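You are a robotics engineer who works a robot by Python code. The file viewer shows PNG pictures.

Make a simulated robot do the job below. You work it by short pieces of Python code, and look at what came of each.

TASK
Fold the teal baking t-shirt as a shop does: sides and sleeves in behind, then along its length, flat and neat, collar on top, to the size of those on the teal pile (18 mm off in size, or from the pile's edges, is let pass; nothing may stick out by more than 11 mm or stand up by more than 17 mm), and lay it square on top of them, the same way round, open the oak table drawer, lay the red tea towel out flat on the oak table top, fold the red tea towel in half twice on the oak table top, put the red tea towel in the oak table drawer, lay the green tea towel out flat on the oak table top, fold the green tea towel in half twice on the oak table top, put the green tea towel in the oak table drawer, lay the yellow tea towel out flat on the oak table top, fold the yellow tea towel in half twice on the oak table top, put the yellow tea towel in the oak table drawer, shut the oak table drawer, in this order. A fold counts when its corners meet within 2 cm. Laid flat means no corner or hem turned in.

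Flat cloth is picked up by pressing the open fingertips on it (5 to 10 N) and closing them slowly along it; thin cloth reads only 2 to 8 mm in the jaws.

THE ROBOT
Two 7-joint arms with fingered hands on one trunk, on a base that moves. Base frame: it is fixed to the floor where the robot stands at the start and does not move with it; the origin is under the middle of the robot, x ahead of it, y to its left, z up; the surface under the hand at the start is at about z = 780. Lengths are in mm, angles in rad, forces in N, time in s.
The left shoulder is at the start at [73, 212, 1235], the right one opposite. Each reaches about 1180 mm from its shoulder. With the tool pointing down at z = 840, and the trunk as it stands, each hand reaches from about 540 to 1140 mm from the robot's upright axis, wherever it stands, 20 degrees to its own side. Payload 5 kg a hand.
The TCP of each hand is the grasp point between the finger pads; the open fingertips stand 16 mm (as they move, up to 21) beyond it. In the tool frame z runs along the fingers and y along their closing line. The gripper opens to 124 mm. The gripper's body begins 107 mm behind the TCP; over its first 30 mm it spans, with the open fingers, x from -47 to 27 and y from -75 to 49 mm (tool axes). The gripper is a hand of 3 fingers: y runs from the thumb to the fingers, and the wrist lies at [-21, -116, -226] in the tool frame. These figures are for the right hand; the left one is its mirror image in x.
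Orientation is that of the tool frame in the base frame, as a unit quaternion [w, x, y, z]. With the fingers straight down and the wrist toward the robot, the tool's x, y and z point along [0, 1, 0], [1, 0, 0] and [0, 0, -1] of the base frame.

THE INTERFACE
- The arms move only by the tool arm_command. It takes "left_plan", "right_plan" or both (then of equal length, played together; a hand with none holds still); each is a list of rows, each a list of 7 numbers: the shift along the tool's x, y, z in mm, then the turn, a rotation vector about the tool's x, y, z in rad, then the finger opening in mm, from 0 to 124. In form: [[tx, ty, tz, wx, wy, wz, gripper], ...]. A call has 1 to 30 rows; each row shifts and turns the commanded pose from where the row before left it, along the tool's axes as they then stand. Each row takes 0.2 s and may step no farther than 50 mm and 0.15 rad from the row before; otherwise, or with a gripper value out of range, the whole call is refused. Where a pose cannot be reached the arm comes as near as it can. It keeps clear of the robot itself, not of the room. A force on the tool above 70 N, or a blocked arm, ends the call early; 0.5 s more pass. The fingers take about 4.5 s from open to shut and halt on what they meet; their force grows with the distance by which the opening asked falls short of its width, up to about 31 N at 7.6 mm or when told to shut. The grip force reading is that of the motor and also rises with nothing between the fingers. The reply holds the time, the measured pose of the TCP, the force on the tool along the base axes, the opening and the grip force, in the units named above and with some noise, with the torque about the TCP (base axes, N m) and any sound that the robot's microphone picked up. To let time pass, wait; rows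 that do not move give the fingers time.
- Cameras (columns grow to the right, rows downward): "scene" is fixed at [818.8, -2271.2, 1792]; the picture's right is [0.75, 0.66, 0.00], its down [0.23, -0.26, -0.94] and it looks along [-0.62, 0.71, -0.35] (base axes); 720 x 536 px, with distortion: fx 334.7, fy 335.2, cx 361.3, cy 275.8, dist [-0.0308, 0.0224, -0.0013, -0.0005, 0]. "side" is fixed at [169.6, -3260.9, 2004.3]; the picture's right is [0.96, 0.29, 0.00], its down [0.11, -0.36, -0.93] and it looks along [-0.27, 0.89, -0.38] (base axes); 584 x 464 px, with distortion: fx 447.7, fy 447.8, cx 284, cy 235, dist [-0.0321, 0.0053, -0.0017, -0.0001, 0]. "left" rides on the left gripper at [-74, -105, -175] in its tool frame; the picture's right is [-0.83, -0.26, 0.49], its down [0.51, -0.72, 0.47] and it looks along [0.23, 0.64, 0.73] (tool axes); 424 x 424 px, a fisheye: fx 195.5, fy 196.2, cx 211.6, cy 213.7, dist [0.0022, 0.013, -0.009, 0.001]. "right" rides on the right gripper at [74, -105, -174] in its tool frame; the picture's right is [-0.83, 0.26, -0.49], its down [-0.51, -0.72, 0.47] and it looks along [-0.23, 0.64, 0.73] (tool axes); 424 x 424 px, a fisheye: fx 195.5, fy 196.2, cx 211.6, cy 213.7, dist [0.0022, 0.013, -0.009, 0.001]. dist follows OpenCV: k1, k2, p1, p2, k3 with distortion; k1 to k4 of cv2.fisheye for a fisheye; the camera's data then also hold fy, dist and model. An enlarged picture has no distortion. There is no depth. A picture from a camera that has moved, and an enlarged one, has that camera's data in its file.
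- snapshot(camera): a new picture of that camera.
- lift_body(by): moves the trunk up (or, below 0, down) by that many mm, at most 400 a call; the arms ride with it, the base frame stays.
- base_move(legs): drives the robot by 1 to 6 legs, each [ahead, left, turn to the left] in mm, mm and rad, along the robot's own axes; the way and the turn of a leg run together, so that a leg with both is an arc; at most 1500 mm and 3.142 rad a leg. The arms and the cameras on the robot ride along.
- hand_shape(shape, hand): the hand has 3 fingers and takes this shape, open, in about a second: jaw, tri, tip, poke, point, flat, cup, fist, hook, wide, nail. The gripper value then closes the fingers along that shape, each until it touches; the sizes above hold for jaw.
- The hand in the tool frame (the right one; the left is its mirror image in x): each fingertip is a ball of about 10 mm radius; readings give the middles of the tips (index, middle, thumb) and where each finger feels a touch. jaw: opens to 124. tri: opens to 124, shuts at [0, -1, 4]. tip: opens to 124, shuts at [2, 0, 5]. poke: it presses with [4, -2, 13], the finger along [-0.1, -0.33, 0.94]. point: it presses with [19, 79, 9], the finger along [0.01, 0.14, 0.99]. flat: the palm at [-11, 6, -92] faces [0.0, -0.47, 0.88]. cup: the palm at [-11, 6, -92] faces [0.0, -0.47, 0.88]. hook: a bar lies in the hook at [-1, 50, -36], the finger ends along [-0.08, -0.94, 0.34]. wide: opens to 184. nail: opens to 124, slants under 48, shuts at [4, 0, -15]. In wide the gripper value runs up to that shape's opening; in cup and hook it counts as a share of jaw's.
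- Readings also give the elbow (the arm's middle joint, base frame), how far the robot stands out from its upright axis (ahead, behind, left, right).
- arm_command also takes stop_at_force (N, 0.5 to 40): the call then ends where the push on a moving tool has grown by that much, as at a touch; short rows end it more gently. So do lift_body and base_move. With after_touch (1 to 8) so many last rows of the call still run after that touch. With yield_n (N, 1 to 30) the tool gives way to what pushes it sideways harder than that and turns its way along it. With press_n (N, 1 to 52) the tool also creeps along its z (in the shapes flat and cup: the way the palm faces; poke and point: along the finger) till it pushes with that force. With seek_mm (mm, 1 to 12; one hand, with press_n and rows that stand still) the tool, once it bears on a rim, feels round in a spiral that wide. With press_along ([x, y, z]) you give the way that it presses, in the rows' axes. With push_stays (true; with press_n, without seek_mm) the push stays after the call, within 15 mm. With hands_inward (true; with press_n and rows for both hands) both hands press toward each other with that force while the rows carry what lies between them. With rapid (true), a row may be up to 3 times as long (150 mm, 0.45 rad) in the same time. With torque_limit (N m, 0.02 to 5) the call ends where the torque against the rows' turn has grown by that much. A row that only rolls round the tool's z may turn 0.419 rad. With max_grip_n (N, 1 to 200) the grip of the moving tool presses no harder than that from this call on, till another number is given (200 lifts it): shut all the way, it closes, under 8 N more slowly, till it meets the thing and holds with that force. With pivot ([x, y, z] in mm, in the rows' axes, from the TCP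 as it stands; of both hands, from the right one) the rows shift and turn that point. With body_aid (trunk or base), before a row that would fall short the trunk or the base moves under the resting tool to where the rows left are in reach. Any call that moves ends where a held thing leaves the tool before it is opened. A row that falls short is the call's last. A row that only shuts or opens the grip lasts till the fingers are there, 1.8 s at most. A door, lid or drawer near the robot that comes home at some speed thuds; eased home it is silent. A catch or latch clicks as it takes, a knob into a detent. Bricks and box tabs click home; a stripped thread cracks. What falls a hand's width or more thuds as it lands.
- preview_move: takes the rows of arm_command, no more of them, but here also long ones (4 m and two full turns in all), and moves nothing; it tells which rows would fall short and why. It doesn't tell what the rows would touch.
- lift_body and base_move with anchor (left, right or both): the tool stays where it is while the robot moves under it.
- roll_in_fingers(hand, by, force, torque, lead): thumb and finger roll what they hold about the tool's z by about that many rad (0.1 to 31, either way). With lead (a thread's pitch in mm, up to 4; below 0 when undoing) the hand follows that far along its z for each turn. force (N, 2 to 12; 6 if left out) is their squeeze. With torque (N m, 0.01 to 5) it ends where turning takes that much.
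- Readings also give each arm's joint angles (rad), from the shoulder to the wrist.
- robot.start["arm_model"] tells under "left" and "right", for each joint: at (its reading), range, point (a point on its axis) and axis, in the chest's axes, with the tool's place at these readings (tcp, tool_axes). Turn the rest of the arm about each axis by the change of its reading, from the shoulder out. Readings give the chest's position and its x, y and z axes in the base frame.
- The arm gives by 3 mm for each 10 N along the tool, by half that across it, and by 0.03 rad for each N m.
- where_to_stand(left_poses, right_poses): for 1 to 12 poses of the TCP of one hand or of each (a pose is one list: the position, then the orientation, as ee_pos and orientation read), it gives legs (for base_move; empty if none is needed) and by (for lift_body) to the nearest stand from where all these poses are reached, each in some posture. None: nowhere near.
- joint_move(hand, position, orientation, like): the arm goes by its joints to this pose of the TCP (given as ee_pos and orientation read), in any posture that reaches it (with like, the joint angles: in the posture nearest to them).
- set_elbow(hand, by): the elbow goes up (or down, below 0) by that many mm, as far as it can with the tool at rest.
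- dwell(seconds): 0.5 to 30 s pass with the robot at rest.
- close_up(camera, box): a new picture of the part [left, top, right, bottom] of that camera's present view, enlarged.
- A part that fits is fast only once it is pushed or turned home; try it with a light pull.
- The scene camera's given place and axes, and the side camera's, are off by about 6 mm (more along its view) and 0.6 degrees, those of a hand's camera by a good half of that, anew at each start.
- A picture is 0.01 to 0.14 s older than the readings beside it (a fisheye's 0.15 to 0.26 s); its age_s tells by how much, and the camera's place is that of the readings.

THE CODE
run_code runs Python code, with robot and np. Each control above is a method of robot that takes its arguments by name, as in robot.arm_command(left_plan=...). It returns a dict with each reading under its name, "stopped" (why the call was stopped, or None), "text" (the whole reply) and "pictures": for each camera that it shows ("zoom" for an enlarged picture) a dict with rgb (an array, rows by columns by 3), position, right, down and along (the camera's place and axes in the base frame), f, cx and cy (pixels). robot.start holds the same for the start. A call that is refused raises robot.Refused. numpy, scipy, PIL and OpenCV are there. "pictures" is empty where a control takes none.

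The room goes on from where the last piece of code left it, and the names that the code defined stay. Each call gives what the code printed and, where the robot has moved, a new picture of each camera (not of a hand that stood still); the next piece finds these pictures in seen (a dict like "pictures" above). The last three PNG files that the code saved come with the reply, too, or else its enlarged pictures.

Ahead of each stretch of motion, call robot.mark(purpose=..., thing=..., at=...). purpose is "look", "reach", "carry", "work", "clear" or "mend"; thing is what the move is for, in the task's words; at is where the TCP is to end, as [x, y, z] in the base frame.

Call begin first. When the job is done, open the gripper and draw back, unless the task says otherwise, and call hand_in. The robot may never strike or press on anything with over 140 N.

Request:
begin()

```text
The code runs in /workdir/runs/start0.
t: 0.0
left_ee_pos: [414.2, 530.7, 1393.2]
left_orientation: [-0.004, 0.706, 0.708, -0.001]
left_contact_force: [0.0, 0.0, 0.0]
left_torque: [0.0, 0.0, 0.0]
left_opening: 123.7
left_gripper_force: 0.2
left_shape: jaw
left_fingertips: [[-9.3, 70.6, 3.9], [16.2, 71.3, 5.0], [-0.3, -72.2, 2.0]]
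left_joint angles: [1.332, 2.142, -0.253, 1.995, 2.08, -1.351, 0.232]
left_elbow: [-93.0, 619.0, 1427.1]
right_ee_pos: [510.1, 0.8, 1314.8]
right_orientation: [0.0, 0.707, 0.707, 0.004]
right_contact_force: [0.0, 0.0, 0.0]
right_torque: [0.0, 0.0, 0.0]
right_opening: 123.7
right_gripper_force: 0.1
right_shape: jaw
right_fingertips: [[8.8, 71.4, 4.8], [-16.7, 72.4, 5.3], [-0.5, -71.9, 1.5]]
right_joint angles: [2.63, 0.613, -1.377, 2.204, -1.529, 1.724, -1.55]
right_elbow: [412.9, -457.8, 1466.0]
trunk travel left (down, up): [-430.0, 134.0]
robot x, y, heading: [0.7, 0.7, 0.001]
stands out: [600.0, 260.0, 710.0, 540.0]
chest position: [55.1, 0.0, 1244.2]
chest axes: [[0.8869, -0.0001, -0.4619], [0.0001, 1.0, 0.0], [0.4619, 0.0, 0.8869]]
at 0 s; pictures: scene, right, left, side
```

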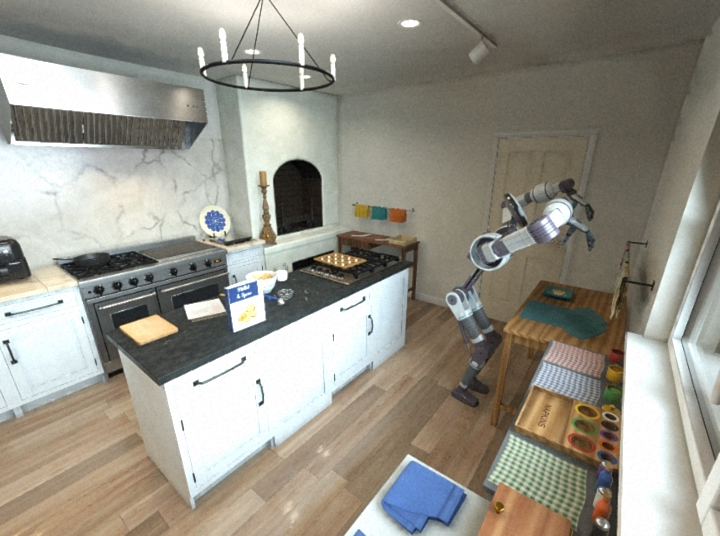

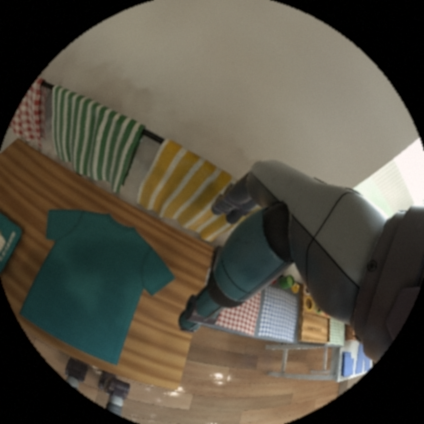

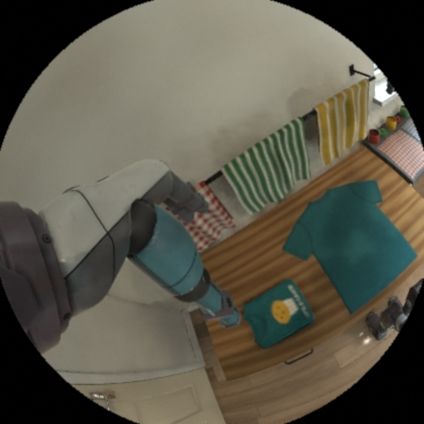

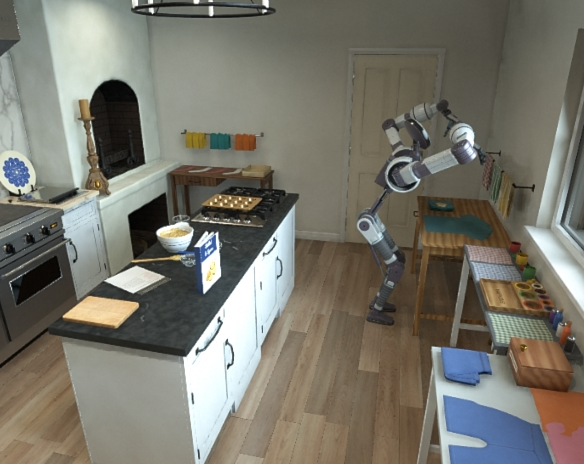

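```python
import json, os
print(robot.start.keys())
for k,v in robot.start['pictures'].items():
    print(k,{a:(b if a!='rgb' else b.shape) for a,b in v.items()})
print(json.dumps(robot.start['arm_model'],default=str))
from PIL import Image
def save(p,name,scale=1):
    im=Image.fromarray(p['rgb'] if isinstance(p,dict) else p)
    if scale!=1: im=im.resize((int(im.width*scale),int(im.height*scale)),Image.LANCZOS)
    im.save(name)
r1=robot.close_up(camera='scene',box=[480,220,680,370])
print({a:(b if a!='rgb' else b.shape) for a,b in r1['pictures']['zoom'].items()})
r2=robot.close_up(camera='side',box=[400,130,550,280])
r3=robot.close_up(camera='left',box=[200,160,424,384])
save(r1['pictures']['zoom'],'a.png');save(r2['pictures']['zoom'],'b.png');save(r3['pictures']['zoom'],'c.png')
print(r3['text'])
```

```text
dict_keys(['stopped', 'text', 't', 'left_ee_pos', 'left_orientation', 'left_contact_force', 'left_torque', 'left_opening', 'left_gripper_force', 'left_shape', 'left_fingertips', 'left_joint angles', 'left_elbow', 'right_ee_pos', 'right_orientation', 'right_contact_force', 'right_torque', 'right_opening', 'right_gripper_force', 'right_shape', 'right_fingertips', 'right_joint angles', 'right_elbow', 'trunk travel left (down, up)', 'robot x, y, heading', 'stands out', 'chest position', 'chest axes', 'pictures', 'arm_model'])
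scene {'position': array([  818.8, -2271.2,  1792. ]), 'right': array([0.7532, 0.6578, 0.    ]), 'down': array([ 0.2301, -0.2634, -0.9368]), 'along': array([-0.6162,  0.7056, -0.3498]), 'f': 334.7, 'cx': 361.3, 'cy': 275.8, 'fy': 335.2, 'dist': array([-0.0308,  0.0224, -0.0013, -0.0005,  0.    ]), 'model': 'radial', 'age_s': 0.059, 'rgb': (536, 720, 3)}
right {'position': array([ 403.7,   73.4, 1488.9]), 'right': array([ 0.2601, -0.8333,  0.4878]), 'down': array([-0.7199, -0.504 , -0.4773]), 'along': array([ 0.6436, -0.227 , -0.7309]), 'f': 195.5, 'cx': 211.6, 'cy': 213.7, 'fy': 196.2, 'dist': array([ 0.0022,  0.013 , -0.009 ,  0.001 ]), 'model': 'fisheye', 'age_s': 0.251, 'rgb': (424, 424, 3)}
left {'position': array([ 310.2,  455.3, 1568.9]), 'right': array([-0.2627, -0.8285, -0.4945]), 'down': array([-0.7278,  0.5066, -0.4623]), 'along': array([ 0.6335,  0.2385, -0.7361]), 'f': 195.5, 'cx': 211.6, 'cy': 213.7, 'fy': 196.2, 'dist': array([ 0.0022,  0.013 , -0.009 ,  0.001 ]), 'model': 'fisheye', 'age_s': 0.195, 'rgb': (424, 424, 3)}
side {'position': array([  169.6, -3260.9,  2004.3]), 'right': array([0.9563, 0.2924, 0.    ]), 'down': array([ 0.1098, -0.359 , -0.9269]), 'along': array([-0.271 ,  0.8864, -0.3754]), 'f': 447.7, 'cx': 284.0, 'cy': 235.0, 'fy': 447.8, 'dist': array([-0.0321,  0.0053, -0.0017, -0.0001,  0.    ]), 'model': 'radial', 'age_s': 0.083, 'rgb': (464, 584, 3)}
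{"left": {"at": [1.33151, 2.14152, -0.25377, 1.99439, 2.07991, -1.35123, 0.23143], "range": [[-1.15192, 2.96706], [-0.40143, 2.56563], [-2.56563, 2.56563], [0.03491, 2.51327], [-2.86234, 2.86234], [-2.00713, 2.00713], [-3.00197, 3.00197]], "point": [[20.0, 127.9, 0.0], [20.0, 211.7, 0.0], [-55.3, 332.5, 18.4], [-215.5, 619.2, 93.2], [-139.8, 617.3, 217.8], [44.0, 550.6, 445.7], [93.5, 550.9, 421.7]], "axis": [[0.0, -1.0, 0.0], [0.237, 0.0, 0.9715], [0.5249, -0.8415, -0.1281], [0.7318, 0.523, -0.437], [-0.612, 0.2222, -0.759], [-0.0949, -0.9734, -0.2085], [-0.8996, -0.0059, 0.4367]], "slides": [false, false, false, false, false, false, false], "tcp": [249.9, 530.7, 297.7], "tool_axes": [[-0.0055, 1.0, 0.0021], [0.8901, 0.0039, 0.4557], [0.4556, 0.0044, -0.8902]]}, "right": {"at": [2.63056, 0.61313, -1.37759, 2.20348, -1.52804, 1.72351, -1.55003], "range": [[-1.15192, 2.96706], [-0.40143, 2.56563], [-2.56563, 2.56563], [0.03491, 2.51327], [-2.86234, 2.86234], [-2.00713, 2.00713], [-3.00197, 3.00197]], "point": [[20.0, -128.0, 0.0], [20.0, -211.7, 0.0], [77.4, -294.3, 102.4], [215.3, -458.2, 362.3], [208.1, -318.3, 402.7], [163.4, -21.7, 418.0], [213.2, -21.5, 394.6]], "axis": [[0.0, -1.0, 0.0], [0.8722, 0.0, -0.4891], [0.4, -0.5755, 0.7133], [-0.91, -0.157, 0.3837], [-0.1488, 0.9875, 0.0512], [-0.4254, -0.0173, -0.9048], [0.9049, 0.0043, -0.4256]], "slides": [false, false, false, false, false, false, false], "tcp": [371.0, 0.8, 272.7], "tool_axes": [[-0.0024, 1.0, 0.005], [0.8845, -0.0002, 0.4666], [0.4666, 0.0056, -0.8845]]}}
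{'position': array([  818.8, -2271.2,  1792. ]), 'right': array([0.7532, 0.6578, 0.    ]), 'down': array([ 0.2301, -0.2634, -0.9368]), 'along': array([-0.6162,  0.7056, -0.3498]), 'f': 1187.4, 'cx': -423.0, 'cy': 200.1, 'age_s': 0.059, 'rgb': (540, 720, 3)}
0.82 times; it has an f, cx and cy of its own
at 0 s; pictures: a.png, b.png, c.png
```

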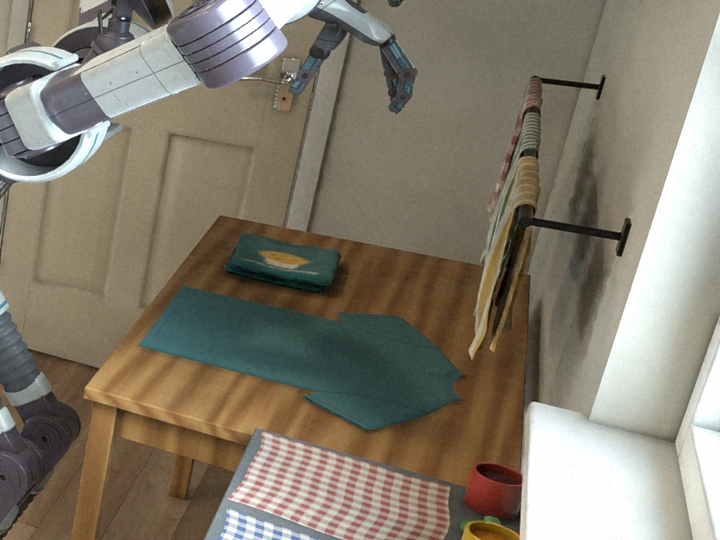

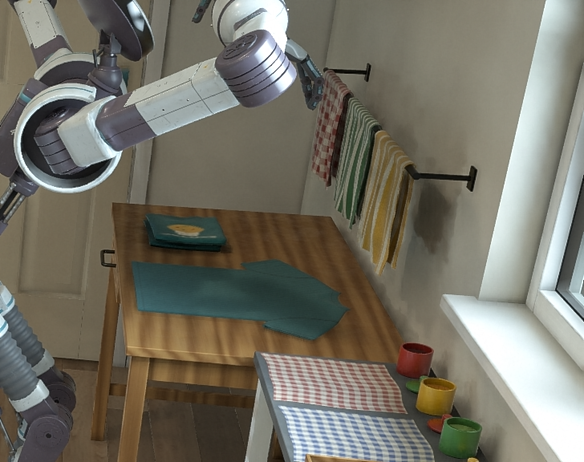

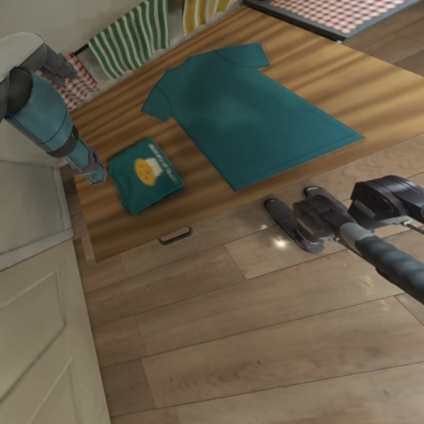

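```python
import cv2
from PIL import ImageDraw
from scipy.spatial.transform import Rotation as Rot
def proj(p,P):
    P=np.asarray(P,float); d=P-np.asarray(p['position'])
    x=d@np.asarray(p['right']);y=d@np.asarray(p['down']);z=d@np.asarray(p['along'])
    fx=p['f'];fy=p.get('fy',fx);m=p.get('model',None)
    if m=='fisheye':
        r=np.hypot(x,y);th=np.arctan2(r,z);k=p['dist']
        td=th*(1+k[0]*th**2+k[1]*th**4+k[2]*th**6+k[3]*th**8)
        s=td/np.maximum(r,1e-9);u=x*s;v=y*s
    else:
        z=np.where(z>1e-6,z,1e-6)
        u=x/z;v=y/z
        if m=='radial':
            k=p['dist'];r2=u*u+v*v;c=1+k[0]*r2+k[1]*r2**2+k[4]*r2**3
            u,v=u*c+2*k[2]*u*v+k[3]*(r2+2*u*u),v*c+k[2]*(r2+2*v*v)+2*k[3]*u*v
    return np.stack([fx*u+p['cx'],fy*v+p['cy']],-1)
def ray(p,uv):
    u=(uv[0]-p['cx'])/p['f'];v=(uv[1]-p['cy'])/p.get('fy',p['f']);m=p.get('model',None)
    if m=='fisheye':
        td=np.hypot(u,v);th=td;k=p['dist']
        for _ in range(20): th=td/(1+k[0]*th**2+k[1]*th**4+k[2]*th**6+k[3]*th**8)
        s=np.sin(th)/max(td,1e-9);d=np.array([u*s,v*s,np.cos(th)])
    else:
        if m=='radial':
            q=cv2.undistortPoints(np.array([[[u,v]]],float),np.eye(3),np.asarray(p['dist'],float))[0,0];u,v=q
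        d=np.array([u,v,1.])
    d=d[0]*np.asarray(p['right'])+d[1]*np.asarray(p['down'])+d[2]*np.asarray(p['along'])
    return np.asarray(p['position'],float),d/np.linalg.norm(d)
def onz(p,uv,z):
    o,d=ray(p,uv);return o+d*(z-o[2])/d[2]
def tri(*a):
    A=np.zeros((3,3));b=np.zeros(3);rs=[]
    for p,uv in a:
        o,d=ray(p,uv);M=np.eye(3)-np.outer(d,d);A+=M;b+=M@o;rs.append((o,M))
    X=np.linalg.solve(A,b);return X,[round(float(np.linalg.norm(M@(X-o))),1) for o,M in rs]
def ortho(ps,xr,yr,z,s=1.0,grid=50,name=None,gain=1.0,marks=()):
    # picture: up=+x, left=+y
    if isinstance(ps,dict): ps=[ps]
    xs=xr[1]-np.arange(int((xr[1]-xr[0])*s))/s; ys=yr[1]-np.arange(int((yr[1]-yr[0])*s))/s
    X,Y=np.meshgrid(xs,ys,indexing='ij');P=np.stack([X,Y,np.full_like(X,z)],-1)
    out=np.zeros(X.shape+(3,),np.uint8)
    for p in ps:
        uv=proj(p,P).astype(np.float32)
        im=cv2.remap(p['rgb'],uv[...,0],uv[...,1],cv2.INTER_CUBIC)
        h,w=p['rgb'].shape[:2];ok=(uv[...,0]>1)&(uv[...,0]<w-2)&(uv[...,1]>1)&(uv[...,1]<h-2)
        out[ok]=im[ok]
    raw=out.copy()
    out=np.clip(out.astype(float)*gain,0,255).astype(np.uint8)
    I=Image.fromarray(out);D=ImageDraw.Draw(I,'RGBA')
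    if grid:
        for x in np.arange(np.ceil(xr[0]/grid)*grid,xr[1],grid):
            r=(xr[1]-x)*s;D.line([0,r,I.width,r],fill=(255,255,255,50));D.text((2,r-10),str(int(x)),fill=(255,255,0,255))
        for y in np.arange(np.ceil(yr[0]/grid)*grid,yr[1],grid):
            c=(yr[1]-y)*s;D.line([c,0,c,I.height],fill=(255,255,255,50));D.text((c+2,2),str(int(y)),fill=(255,255,0,255))
    for m in marks:
        c=(yr[1]-m[1])*s;r=(xr[1]-m[0])*s;D.ellipse([c-2,r-2,c+2,r+2],fill=(255,0,0,255))
    if name: I.save(name)
    return raw
S0=robot.start['pictures']
print({a:(b if a!='rgb' else b.shape) for a,b in r3['pictures']['zoom'].items()})
def zoom_at(cam,P,half,ref=None):
    ref=ref or robot.snapshot(camera=cam)['pictures'][cam]
    uv=proj(ref,P);h,w=ref['rgb'].shape[:2]
    hx=half;hy=half*h/w
    u=np.clip(uv[0],hx,w-hx);v=np.clip(uv[1],hy,h-hy)
    return robot.close_up(camera=cam,box=[float(u-hx),float(v-hy),float(u+hx),float(v+hy)])['pictures']['zoom']
def tiles(cam,xr,yr,z,step=200,half=45):
    ref=robot.snapshot(camera=cam)['pictures'][cam]
    out=[ref]
    for x in np.arange(xr[0]+step/2,xr[1]+step/2-1,step):
        for y in np.arange(yr[0]+step/2,yr[1]+step/2-1,step):
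            try: out.append(zoom_at(cam,[x,y,z],half,ref))
            except Exception as e: print('fail',x,y,e)
    return out
TL=tiles('left',(200,1000),(-400,800),780,step=200,half=40)
TR=tiles('right',(200,1000),(-400,800),780,step=200,half=40)
ortho(TL,(150,1050),(-450,850),780,s=1,name='a.png',gain=1.5);ortho(TR,(150,1050),(-450,850),780,s=1,name='b.png',gain=1.5);
```

```text
{'position': array([ 310.2,  455.3, 1568.9]), 'right': array([-0.2627, -0.8285, -0.4945]), 'down': array([-0.7278,  0.5066, -0.4623]), 'along': array([ 0.6335,  0.2385, -0.7361]), 'f': 160.7, 'cx': 79.3, 'cy': 79.3, 'age_s': 0.195, 'rgb': (424, 424, 3)}
at 0 s; pictures: a.png, b.png
```

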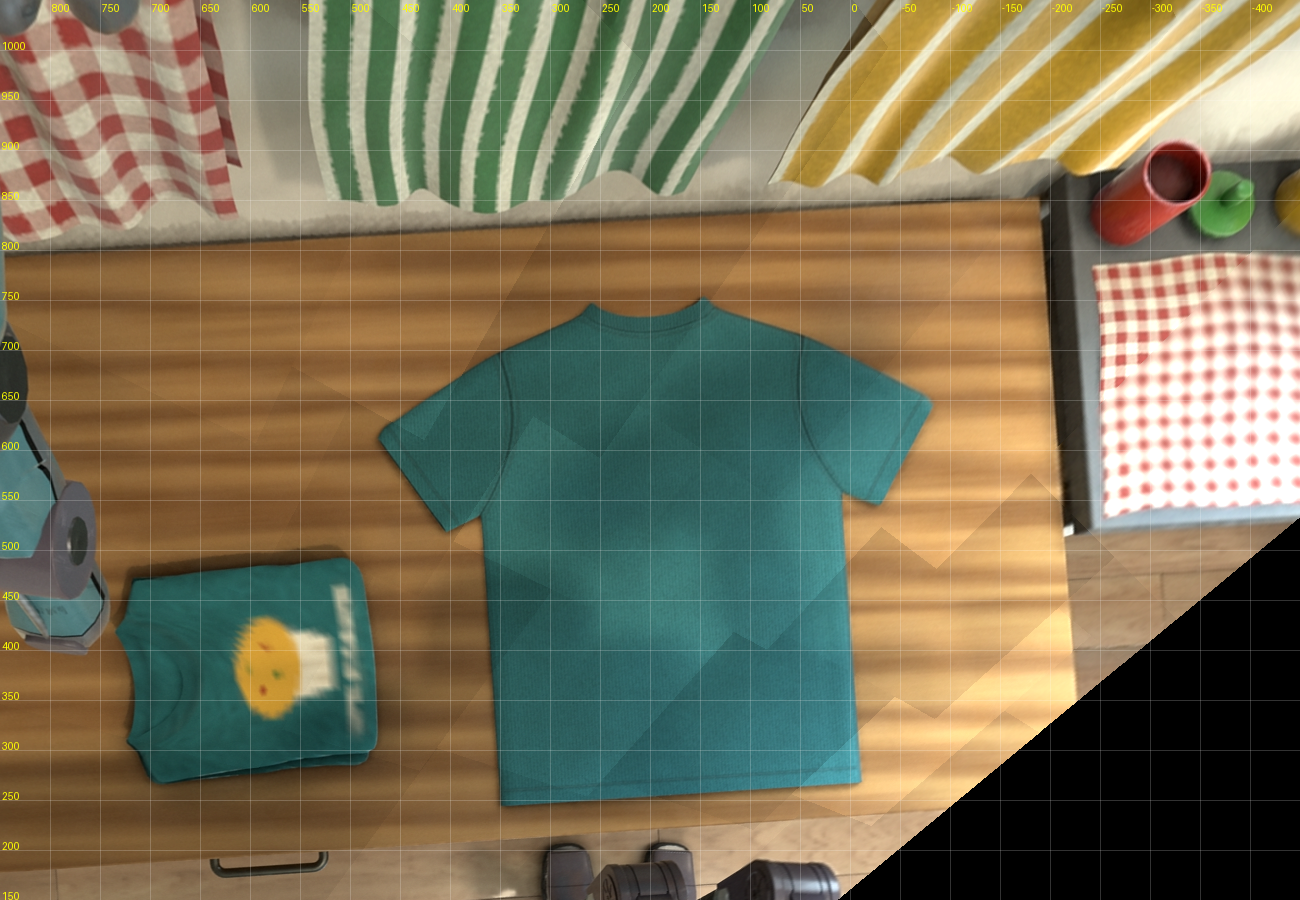

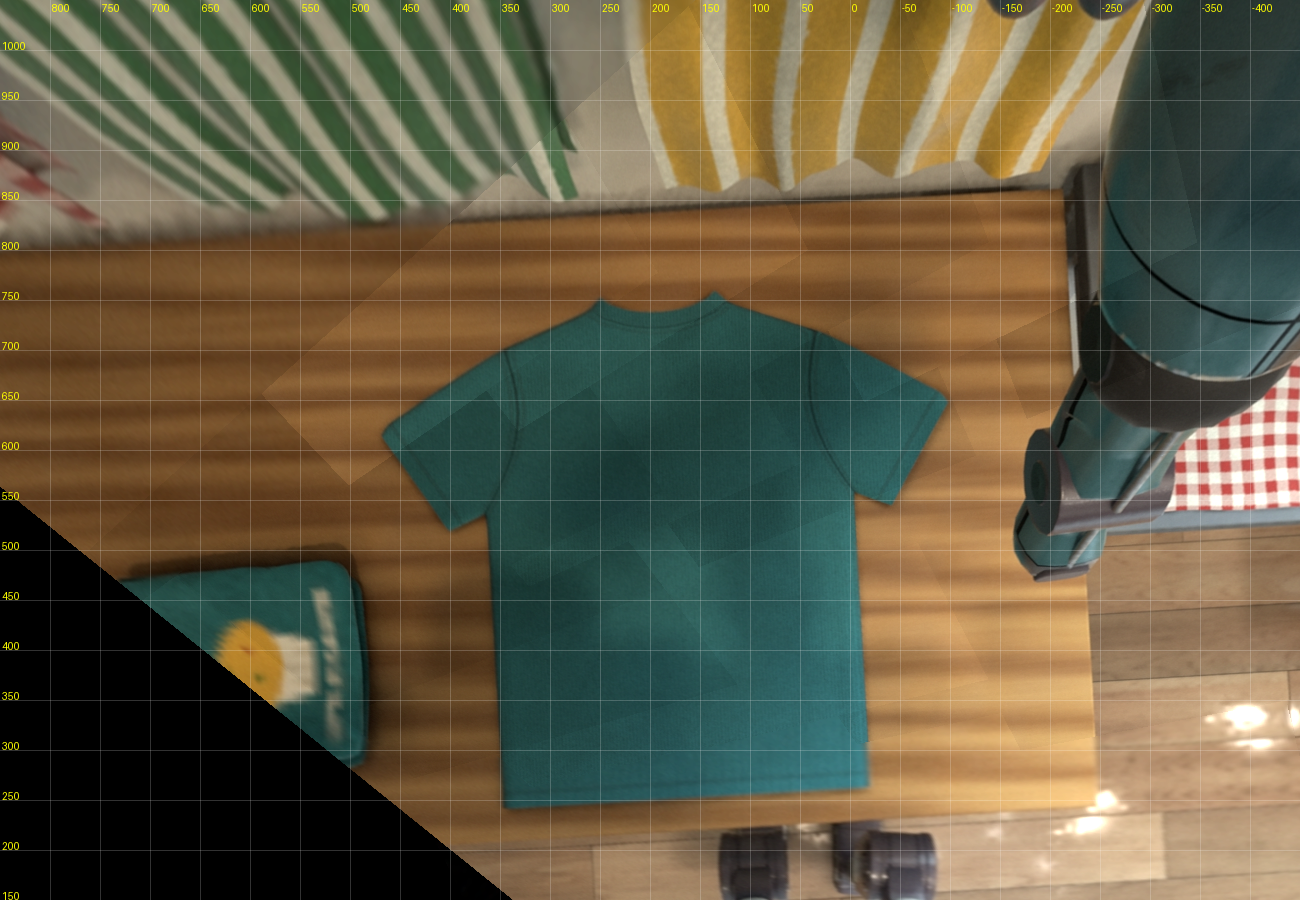

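```python
zs=zoom_at('scene',[380,600,790],34,S0['scene']);zd=zoom_at('side',[330,600,770],45,S0['side'])
save(zs,'a.png',1.5);save(zd,'b.png',1.8)
TP=tiles('left',(250,550),(450,750),810,step=150,half=30)
ortho(TP,(150,550),(420,820),810,s=2.5,name='c.png',gain=1.8);
```

```text
at 0 s; pictures: a.png, b.png, c.png
```

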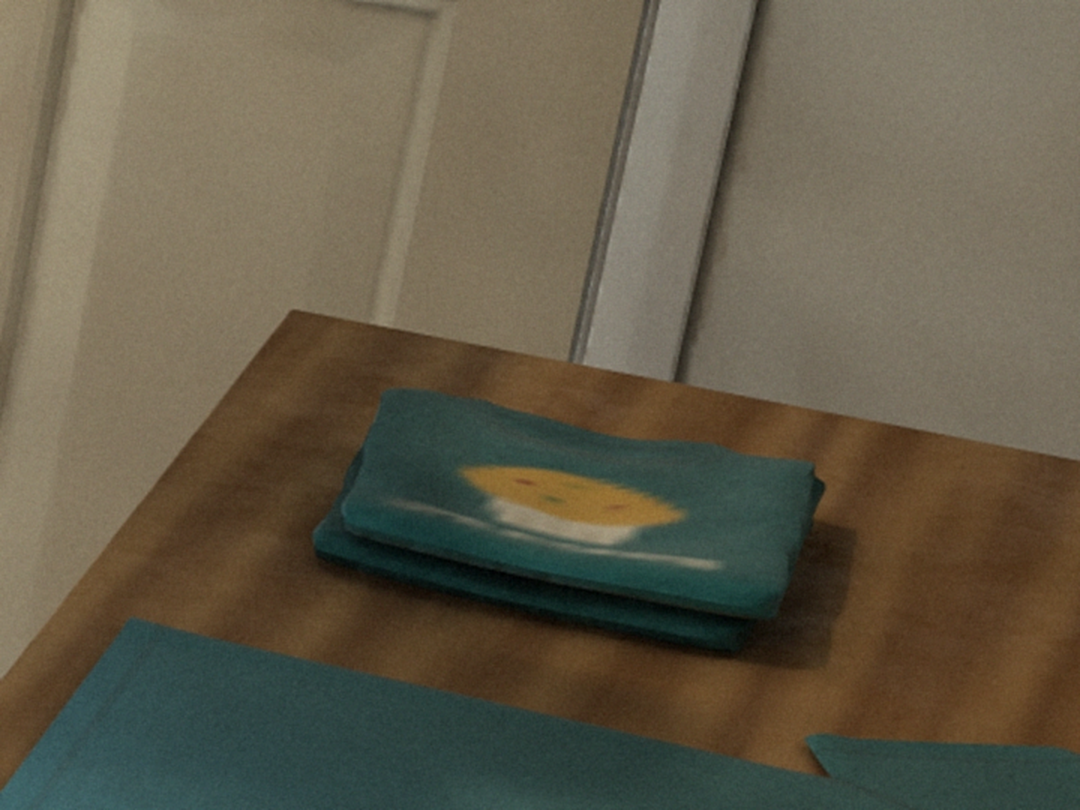

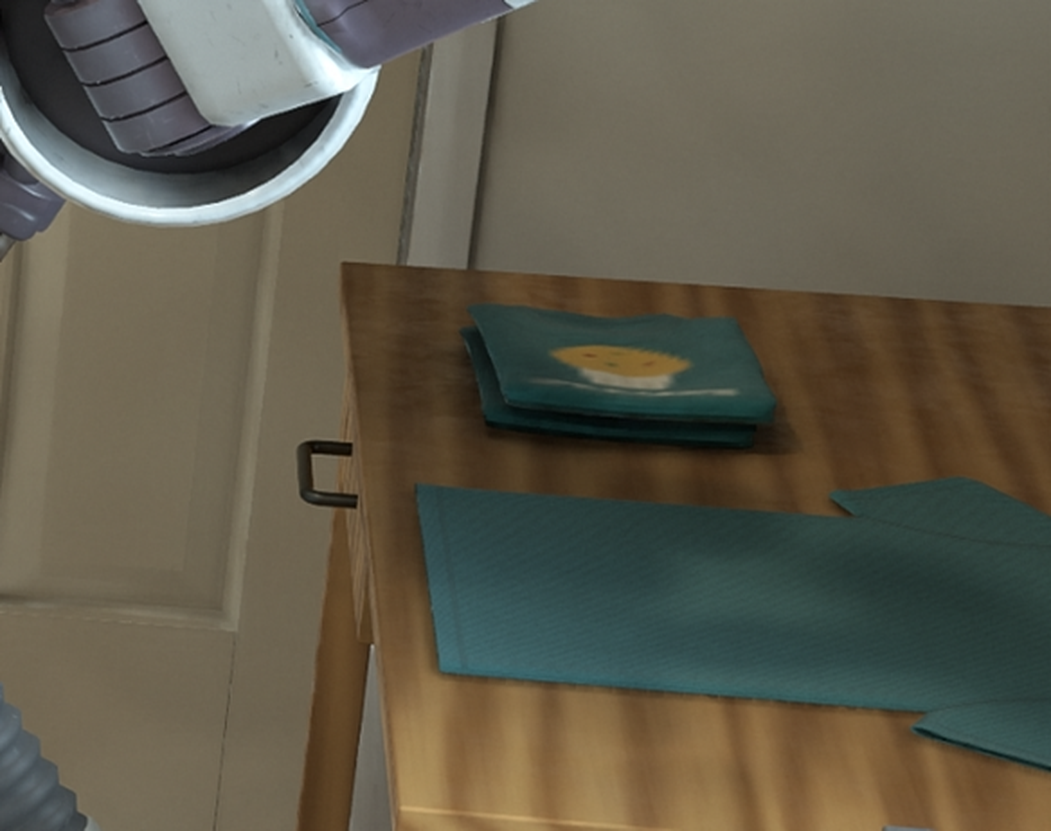

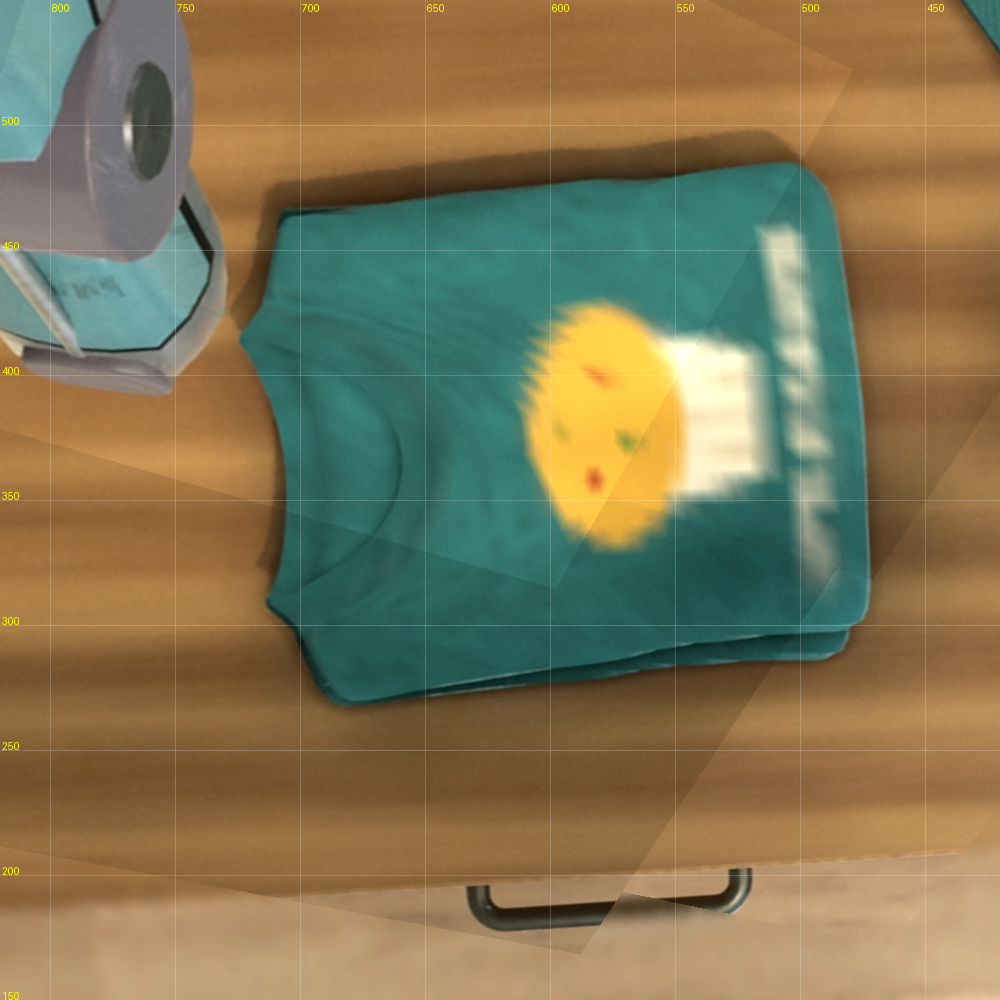

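```python
TS=tiles('scene',(150,950),(-300,1000),780,step=330,half=60)
TD=tiles('side',(150,950),(-300,1000),780,step=330,half=48)
ortho(TS,(100,1000),(-350,1050),780,s=1,name='a.png',gain=1.5);ortho(TD,(100,1000),(-350,1050),780,s=1,name='b.png',gain=1.5);
ortho(TL,(100,1000),(-350,1050),780,s=1,name='c.png',gain=1.5);
```

```text
at 0 s; pictures: a.png, b.png, c.png
```

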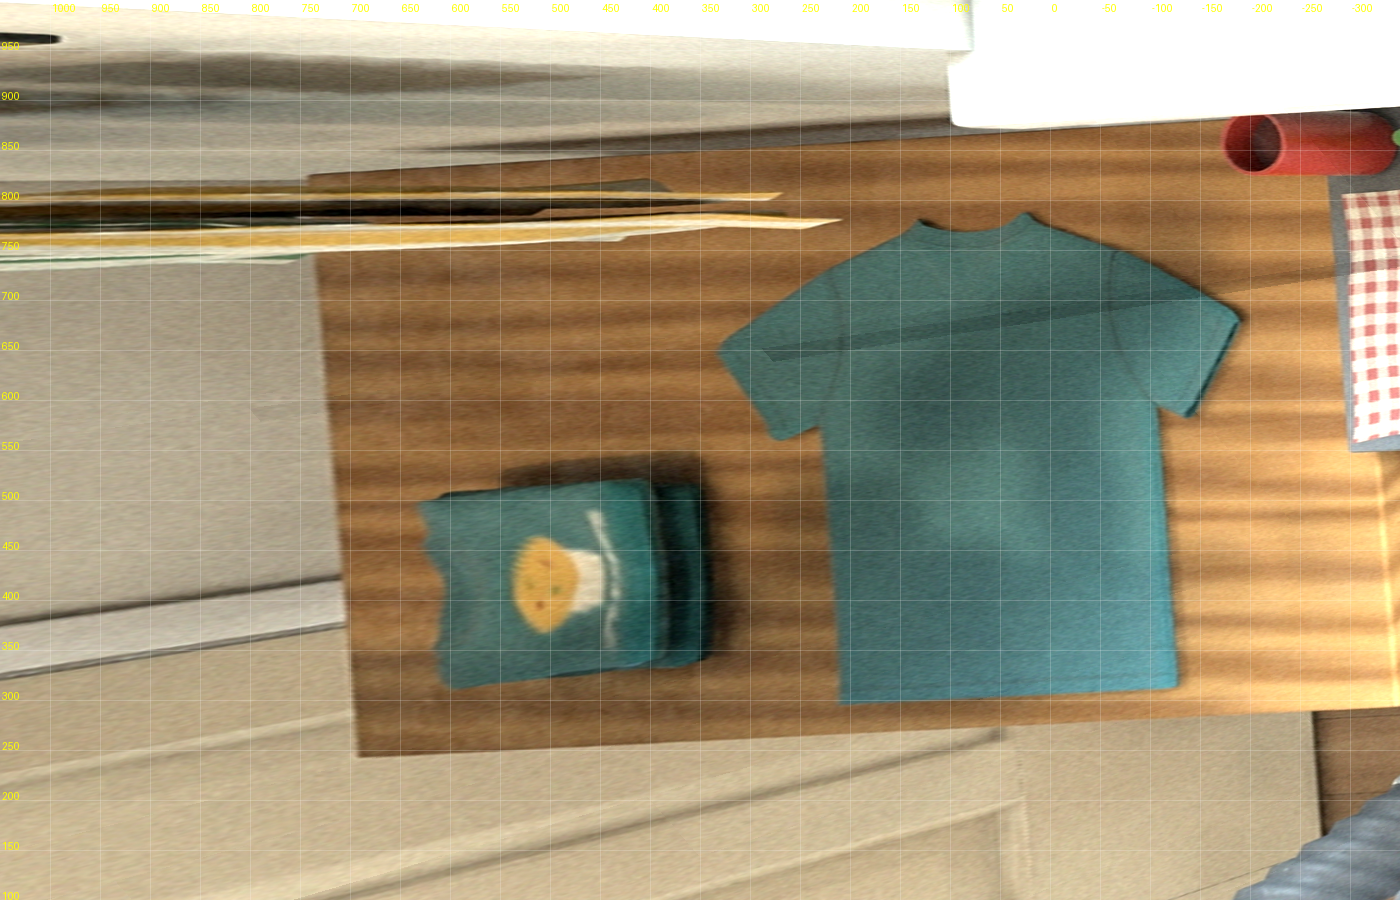

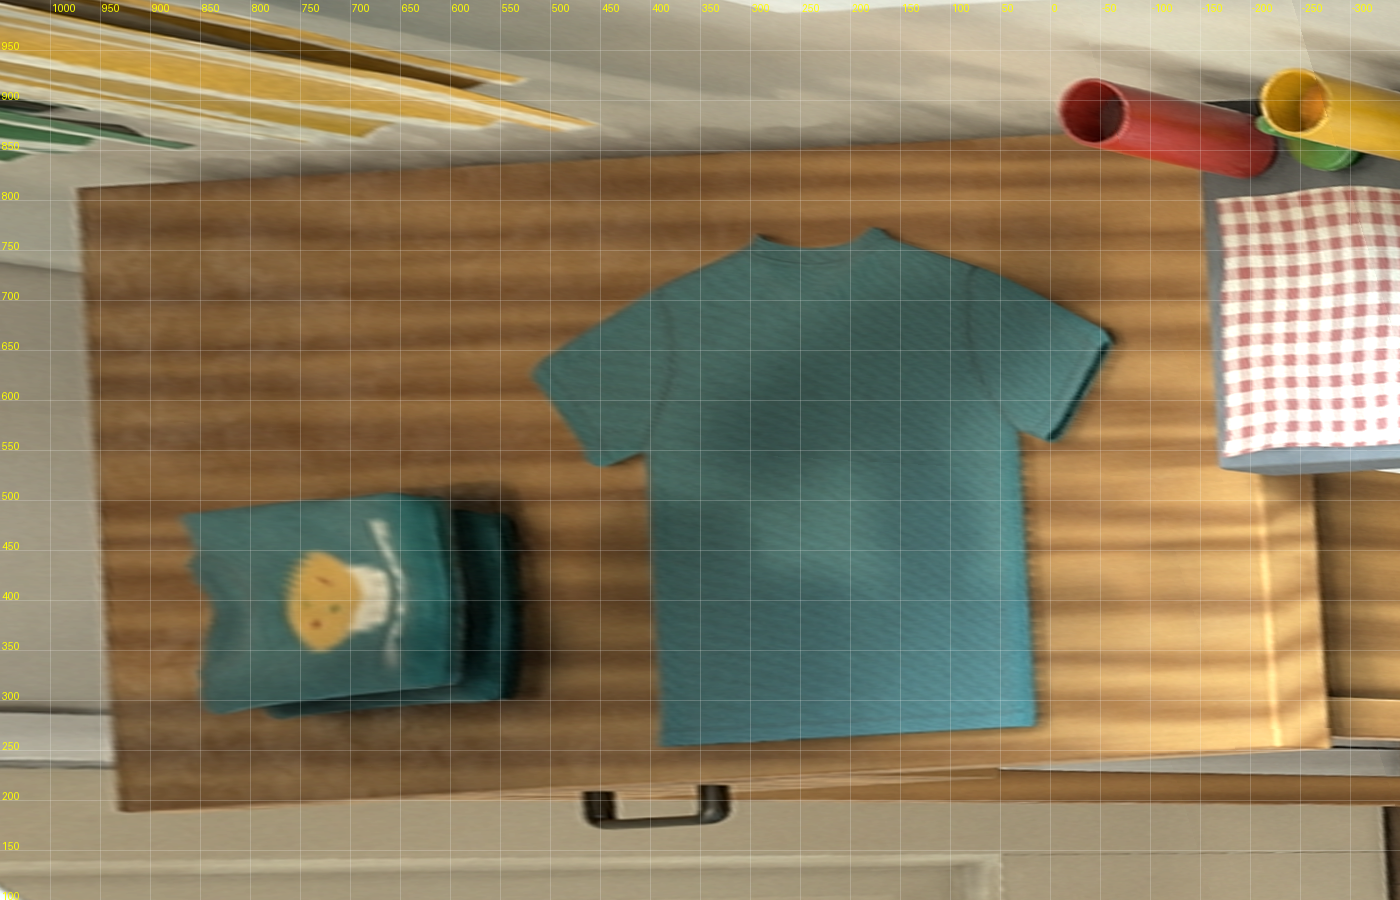

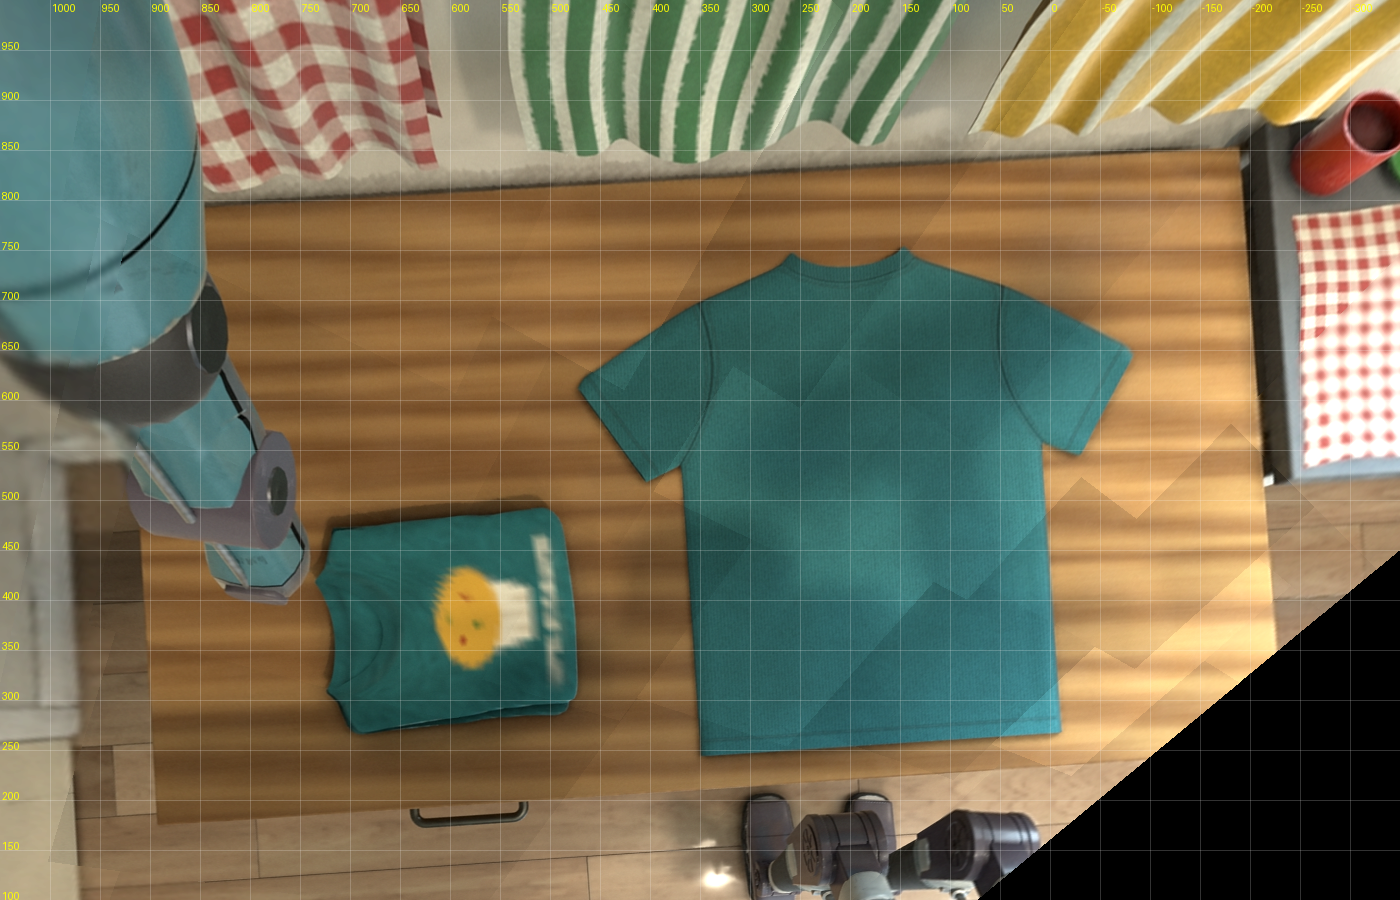

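```python
from scipy.optimize import least_squares
obs={'left':dict(hL=(244,348),hR=(267,-11),aL=(536,369),aR=(558,8),slL=(518,403),suL=(614,472),slR=(545,-29),suR=(647,-83),cL=(746,259),cR=(753,147),tnl=(176,893),tfr=(852,-189),pr=(360,587),pg=(376,574)),
'right':dict(hL=(242,347),hR=(263,-19),aL=(536,364),aR=(558,-4),slL=(519,399),suL=(616,468),slR=(546,-41),suR=(649,-99),cL=(752,252),cR=(758,136),tfr=(860,-211),tnr=(245,-249),pg=(372,592)),
'scene':dict(hL=(295,210),hR=(313,-128),aL=(573,229),aR=(594,-107),slL=(559,272),suL=(648,333),slR=(583,-140),suR=(682,-191),cL=(781,132),cR=(788,23),tnl=(243,692),tfl=(825,742),pr=(395,510),pg=(410,494)),
'side':dict(hL=(254,389),hR=(275,15),aL=(548,405),aR=(569,31),slL=(533,452),suL=(628,519),slR=(559,-5),suR=(661,-64),cL=(765,293),cR=(773,174),tnl=(188,932),tfl=(811,973),tnr=(250,-229),pr=(376,734),pg=(392,716))}
names=sorted({k for o in obs.values() for k in o});cams=list(obs)
def BA(z0=780,zs=8):
    def unpack(v):
        C={c:(v[6*i:6*i+3],v[6*i+3:6*i+6]) for i,c in enumerate(cams)};zt=v[24]
        return C,zt,{n:v[25+3*i:28+3*i] for i,n in enumerate(names)}
    def res(v):
        C,zt,P=unpack(v);r=[(zt-z0)/zs]
        for c in cams:
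            dp,dr=C[c];o=S0[c]['position'];hand=c in('left','right')
            r+=list(dp/(3.5 if hand else 7));r+=list(dr/np.radians(.3 if hand else .5))
            for n,(x,y) in obs[c].items():
                d=Rot.from_rotvec(dr).apply(np.array([x,y,780.])-o);d/=np.linalg.norm(d)
                w=P[n]-o-dp;r+=list((w-d*(w@d))/(1.2 if hand else 2))
        for n in names:
            if n[0]=='t': r.append((P[n][2]-zt)/.3)
            elif n[0]!='p': r.append((P[n][2]-zt-3)/1)
        return np.array(r)
    v=np.zeros(25+3*len(names));v[24]=780
    for i,n in enumerate(names):
        o=[obs[c][n] for c in cams if n in obs[c]][0];v[25+3*i:28+3*i]=[o[0],o[1],780]
    s=least_squares(res,v,x_scale='jac');return unpack(s.x),s.cost
(C0,zt,P0),cost=BA()
print(cost,zt)
for c in cams: print(c,C0[c][0].round(1),np.degrees(C0[c][1]).round(2))
for n in names: print(n,P0[n].round(1))
def fix(p,c):
    q=dict(p);dp,dr=C0[c];R=Rot.from_rotvec(dr);q['position']=np.asarray(p['position'])+dp
    for k in('right','down','along'): q[k]=R.apply(np.array(p[k]))
    return q
print('island',onz(fix(S0['side'],'side'),(183,350),920),onz(fix(S0['side'],'side'),(298,195),920),onz(fix(S0['side'],'side'),(295,298),0))
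za=zoom_at('scene',[780,330,1050],55,S0['scene']);zb=zoom_at('side',[780,330,1030],45,S0['side'])
save(za,'a.png',1.5);save(zb,'b.png',1.8)
```

```text
20.008988976159774 777.3376813524033
left [-2.1  0.7  3. ] [-0.62 -0.37 -0.25]
right [ 2.7 -1.1 -3.1] [-0.16 -0.07  0.08]
scene [-5.8  2.3  1. ] [0.89 0.62 0.18]
side [ 3.5 -0.5  1.5] [-0.24  0.09  0.11]
aL [538.7 359.4 780.2]
aR [561.3  -6.4 780.2]
cL [753.2 247.8 780.2]
cR [760.6 133.1 779.7]
hL [246.3 340.9 780.8]
hR [267.7 -22.5 780.3]
pg [376.8 562.1 811.4]
pr [361.6 574.2 812.8]
slL [521.8 394.2 781.2]
slR [549.2 -43.6 780.4]
suL [617.3 462.8 781. ]
suR [ 652.2 -100.5  780.2]
tfl [797.5 920.1 777.3]
tfr [ 864.  -213.4  777.3]
tnl [181.  885.6 777.3]
tnr [ 247.9 -252.8  777.3]
island [ -639.64993573 -1987.13205743   920.        ] [-755.6087679   134.91565008  920.        ] [-750.77617373   50.26043742    0.        ]
at 0 s; pictures: a.png, b.png
```

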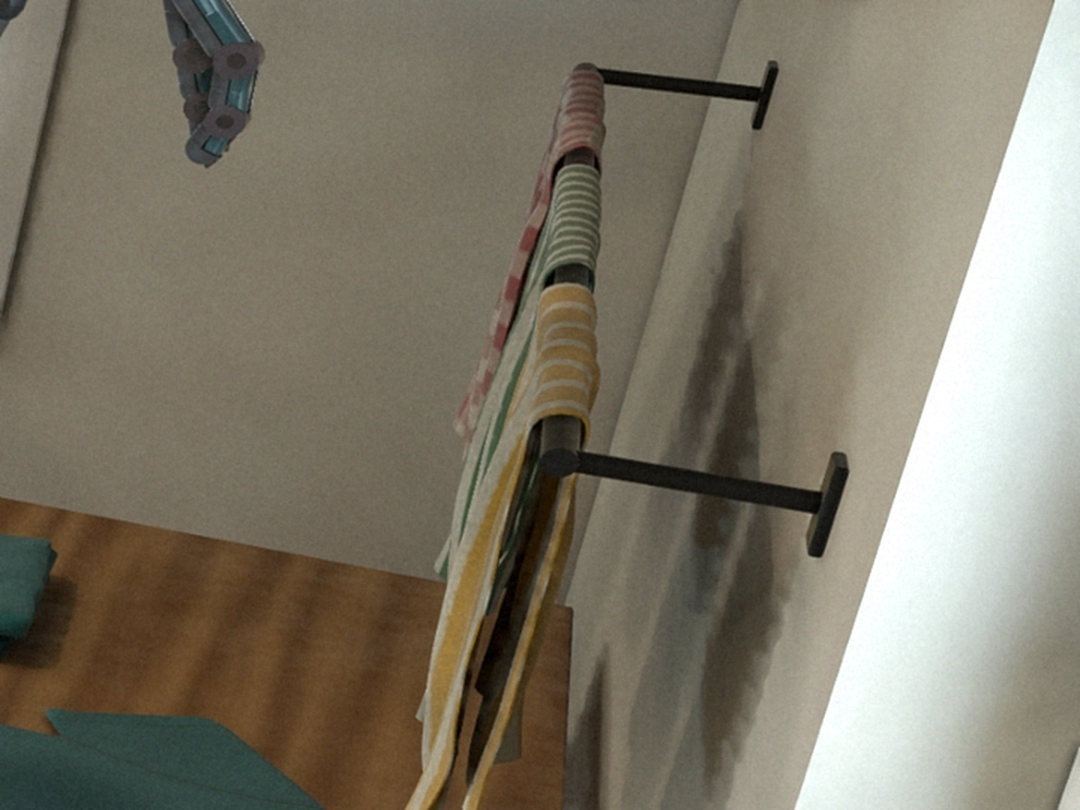

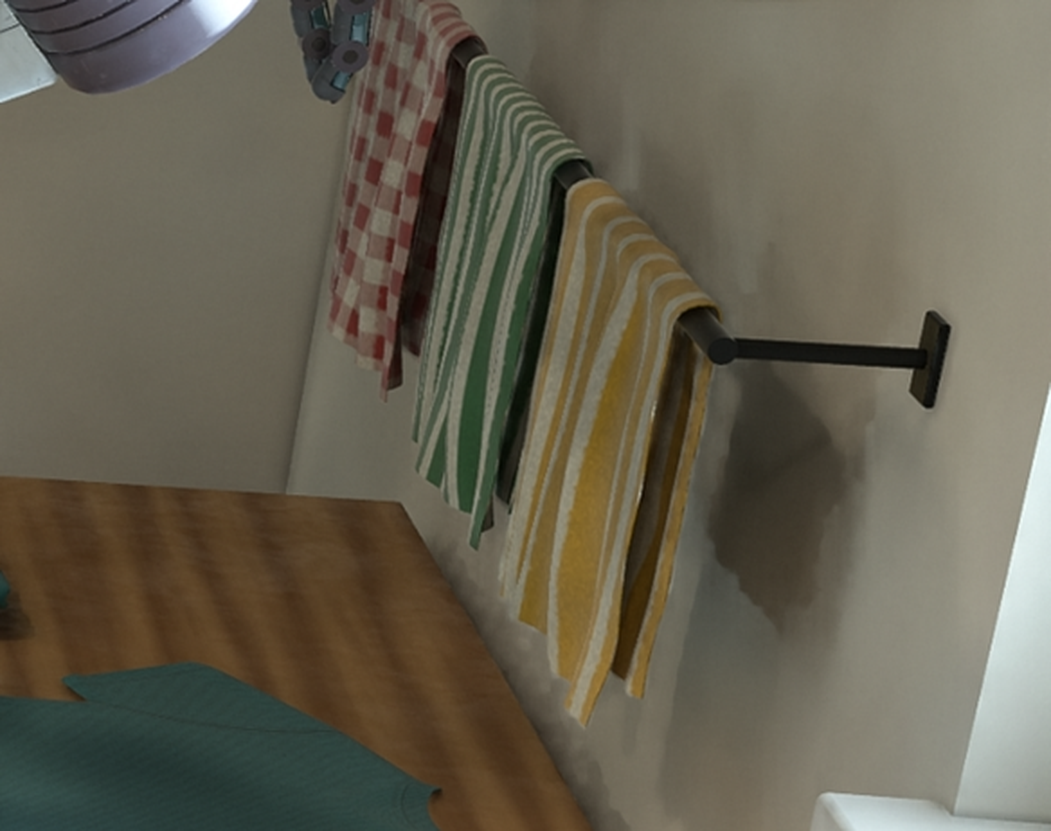

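```python
A=fix(za,'scene');B=fix(zb,'side')
print('rail end',tri((A,(557/1.5,461/1.5)),(B,(722/1.8,349/1.8))))
print('plate',tri((A,(826/1.5,503/1.5)),(B,(930/1.8,360/1.8))))
TH=0.0585
U=np.array([np.cos(TH),np.sin(TH),0]);V=np.array([-np.sin(TH),np.cos(TH),0]);Z=np.array([0,0,1.])
def T(p): p=np.asarray(p,float);return np.array([p@U,p@V,p[2]])
def W(u,v,z): return u*U+v*V+z*Z
for n in names: print(n,T(P0[n]).round(1))
def planeview(ps,O,ex,ey,xr,yr,s=1.,grid=50,name=None,gain=1.3,marks=()):
    # picture: columns run along -ey (ey to the left), rows along -ex (ex up)
    if isinstance(ps,dict): ps=[ps]
    xs=xr[1]-np.arange(int((xr[1]-xr[0])*s))/s; ys=yr[1]-np.arange(int((yr[1]-yr[0])*s))/s
    X,Y=np.meshgrid(xs,ys,indexing='ij');P=O+X[...,None]*ex+Y[...,None]*ey
    out=np.zeros(X.shape+(3,),np.uint8)
    for p in ps:
        uv=proj(p,P).astype(np.float32)
        im=cv2.remap(p['rgb'],uv[...,0],uv[...,1],cv2.INTER_CUBIC)
        h,w=p['rgb'].shape[:2];ok=(uv[...,0]>1)&(uv[...,0]<w-2)&(uv[...,1]>1)&(uv[...,1]<h-2)
        out[ok]=im[ok]
    raw=out.copy();out=np.clip(out.astype(float)*gain,0,255).astype(np.uint8)
    I=Image.fromarray(out);D=ImageDraw.Draw(I,'RGBA')
    if grid:
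        for x in np.arange(np.ceil(xr[0]/grid)*grid,xr[1],grid):
            r=(xr[1]-x)*s;D.line([0,r,I.width,r],fill=(255,255,255,45));D.text((2,r-10),str(int(x)),fill=(255,255,0,255))
        for y in np.arange(np.ceil(yr[0]/grid)*grid,yr[1],grid):
            c=(yr[1]-y)*s;D.line([c,0,c,I.height],fill=(255,255,255,45));D.text((c+2,2),str(int(y)),fill=(255,255,0,255))
    for m in marks:
        c=(yr[1]-m[1])*s;r=(xr[1]-m[0])*s;D.ellipse([c-2,r-2,c+2,r+2],fill=(255,0,0,255))
    if name: I.save(name)
    return raw
def ptiles(cam,pts,half=40):
    ref=robot.snapshot(camera=cam)['pictures'][cam];out=[ref]
    for P in pts:
        try: out.append(zoom_at(cam,P,half,ref))
        except Exception as e: pass
    return out
pts=[W(770,v,z) for v in range(-150,900,150) for z in(930,1050,1170)]
RL=[fix(p,'left') for p in ptiles('left',pts)];RR=[fix(p,'right') for p in ptiles('right',pts)]
planeview(RL,U*770,Z,V,(780,1300),(-300,950),name='a.png');planeview(RR,U*770,Z,V,(780,1300),(-300,950),name='b.png');
```

```text
rail end (array([ 781.34325302, -196.03898096, 1208.0123781 ]), [0.3, 0.3])
plate (array([ 888.55152263, -181.38313428, 1207.21386527]), [1.0, 1.0])
aL [558.8 327.3 780.2]
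aR [559.9 -39.2 780.2]
cL [766.4 203.3 780.2]
cR [767.1  88.4 779.7]
hL [265.8 325.9 780.8]
hR [265.9 -38.1 780.3]
pg [409.  539.1 811.4]
pr [394.5 552.1 812.8]
slL [543.9 363.  781.2]
slR [545.7 -75.6 780.4]
suL [643.3 425.9 781. ]
suR [ 645.2 -138.5  780.2]
tfl [849.9 871.9 777.3]
tfr [ 850.1 -263.6  777.3]
tnl [232.5 873.5 777.3]
tnr [ 232.7 -266.8  777.3]
at 0 s; pictures: a.png, b.png
```

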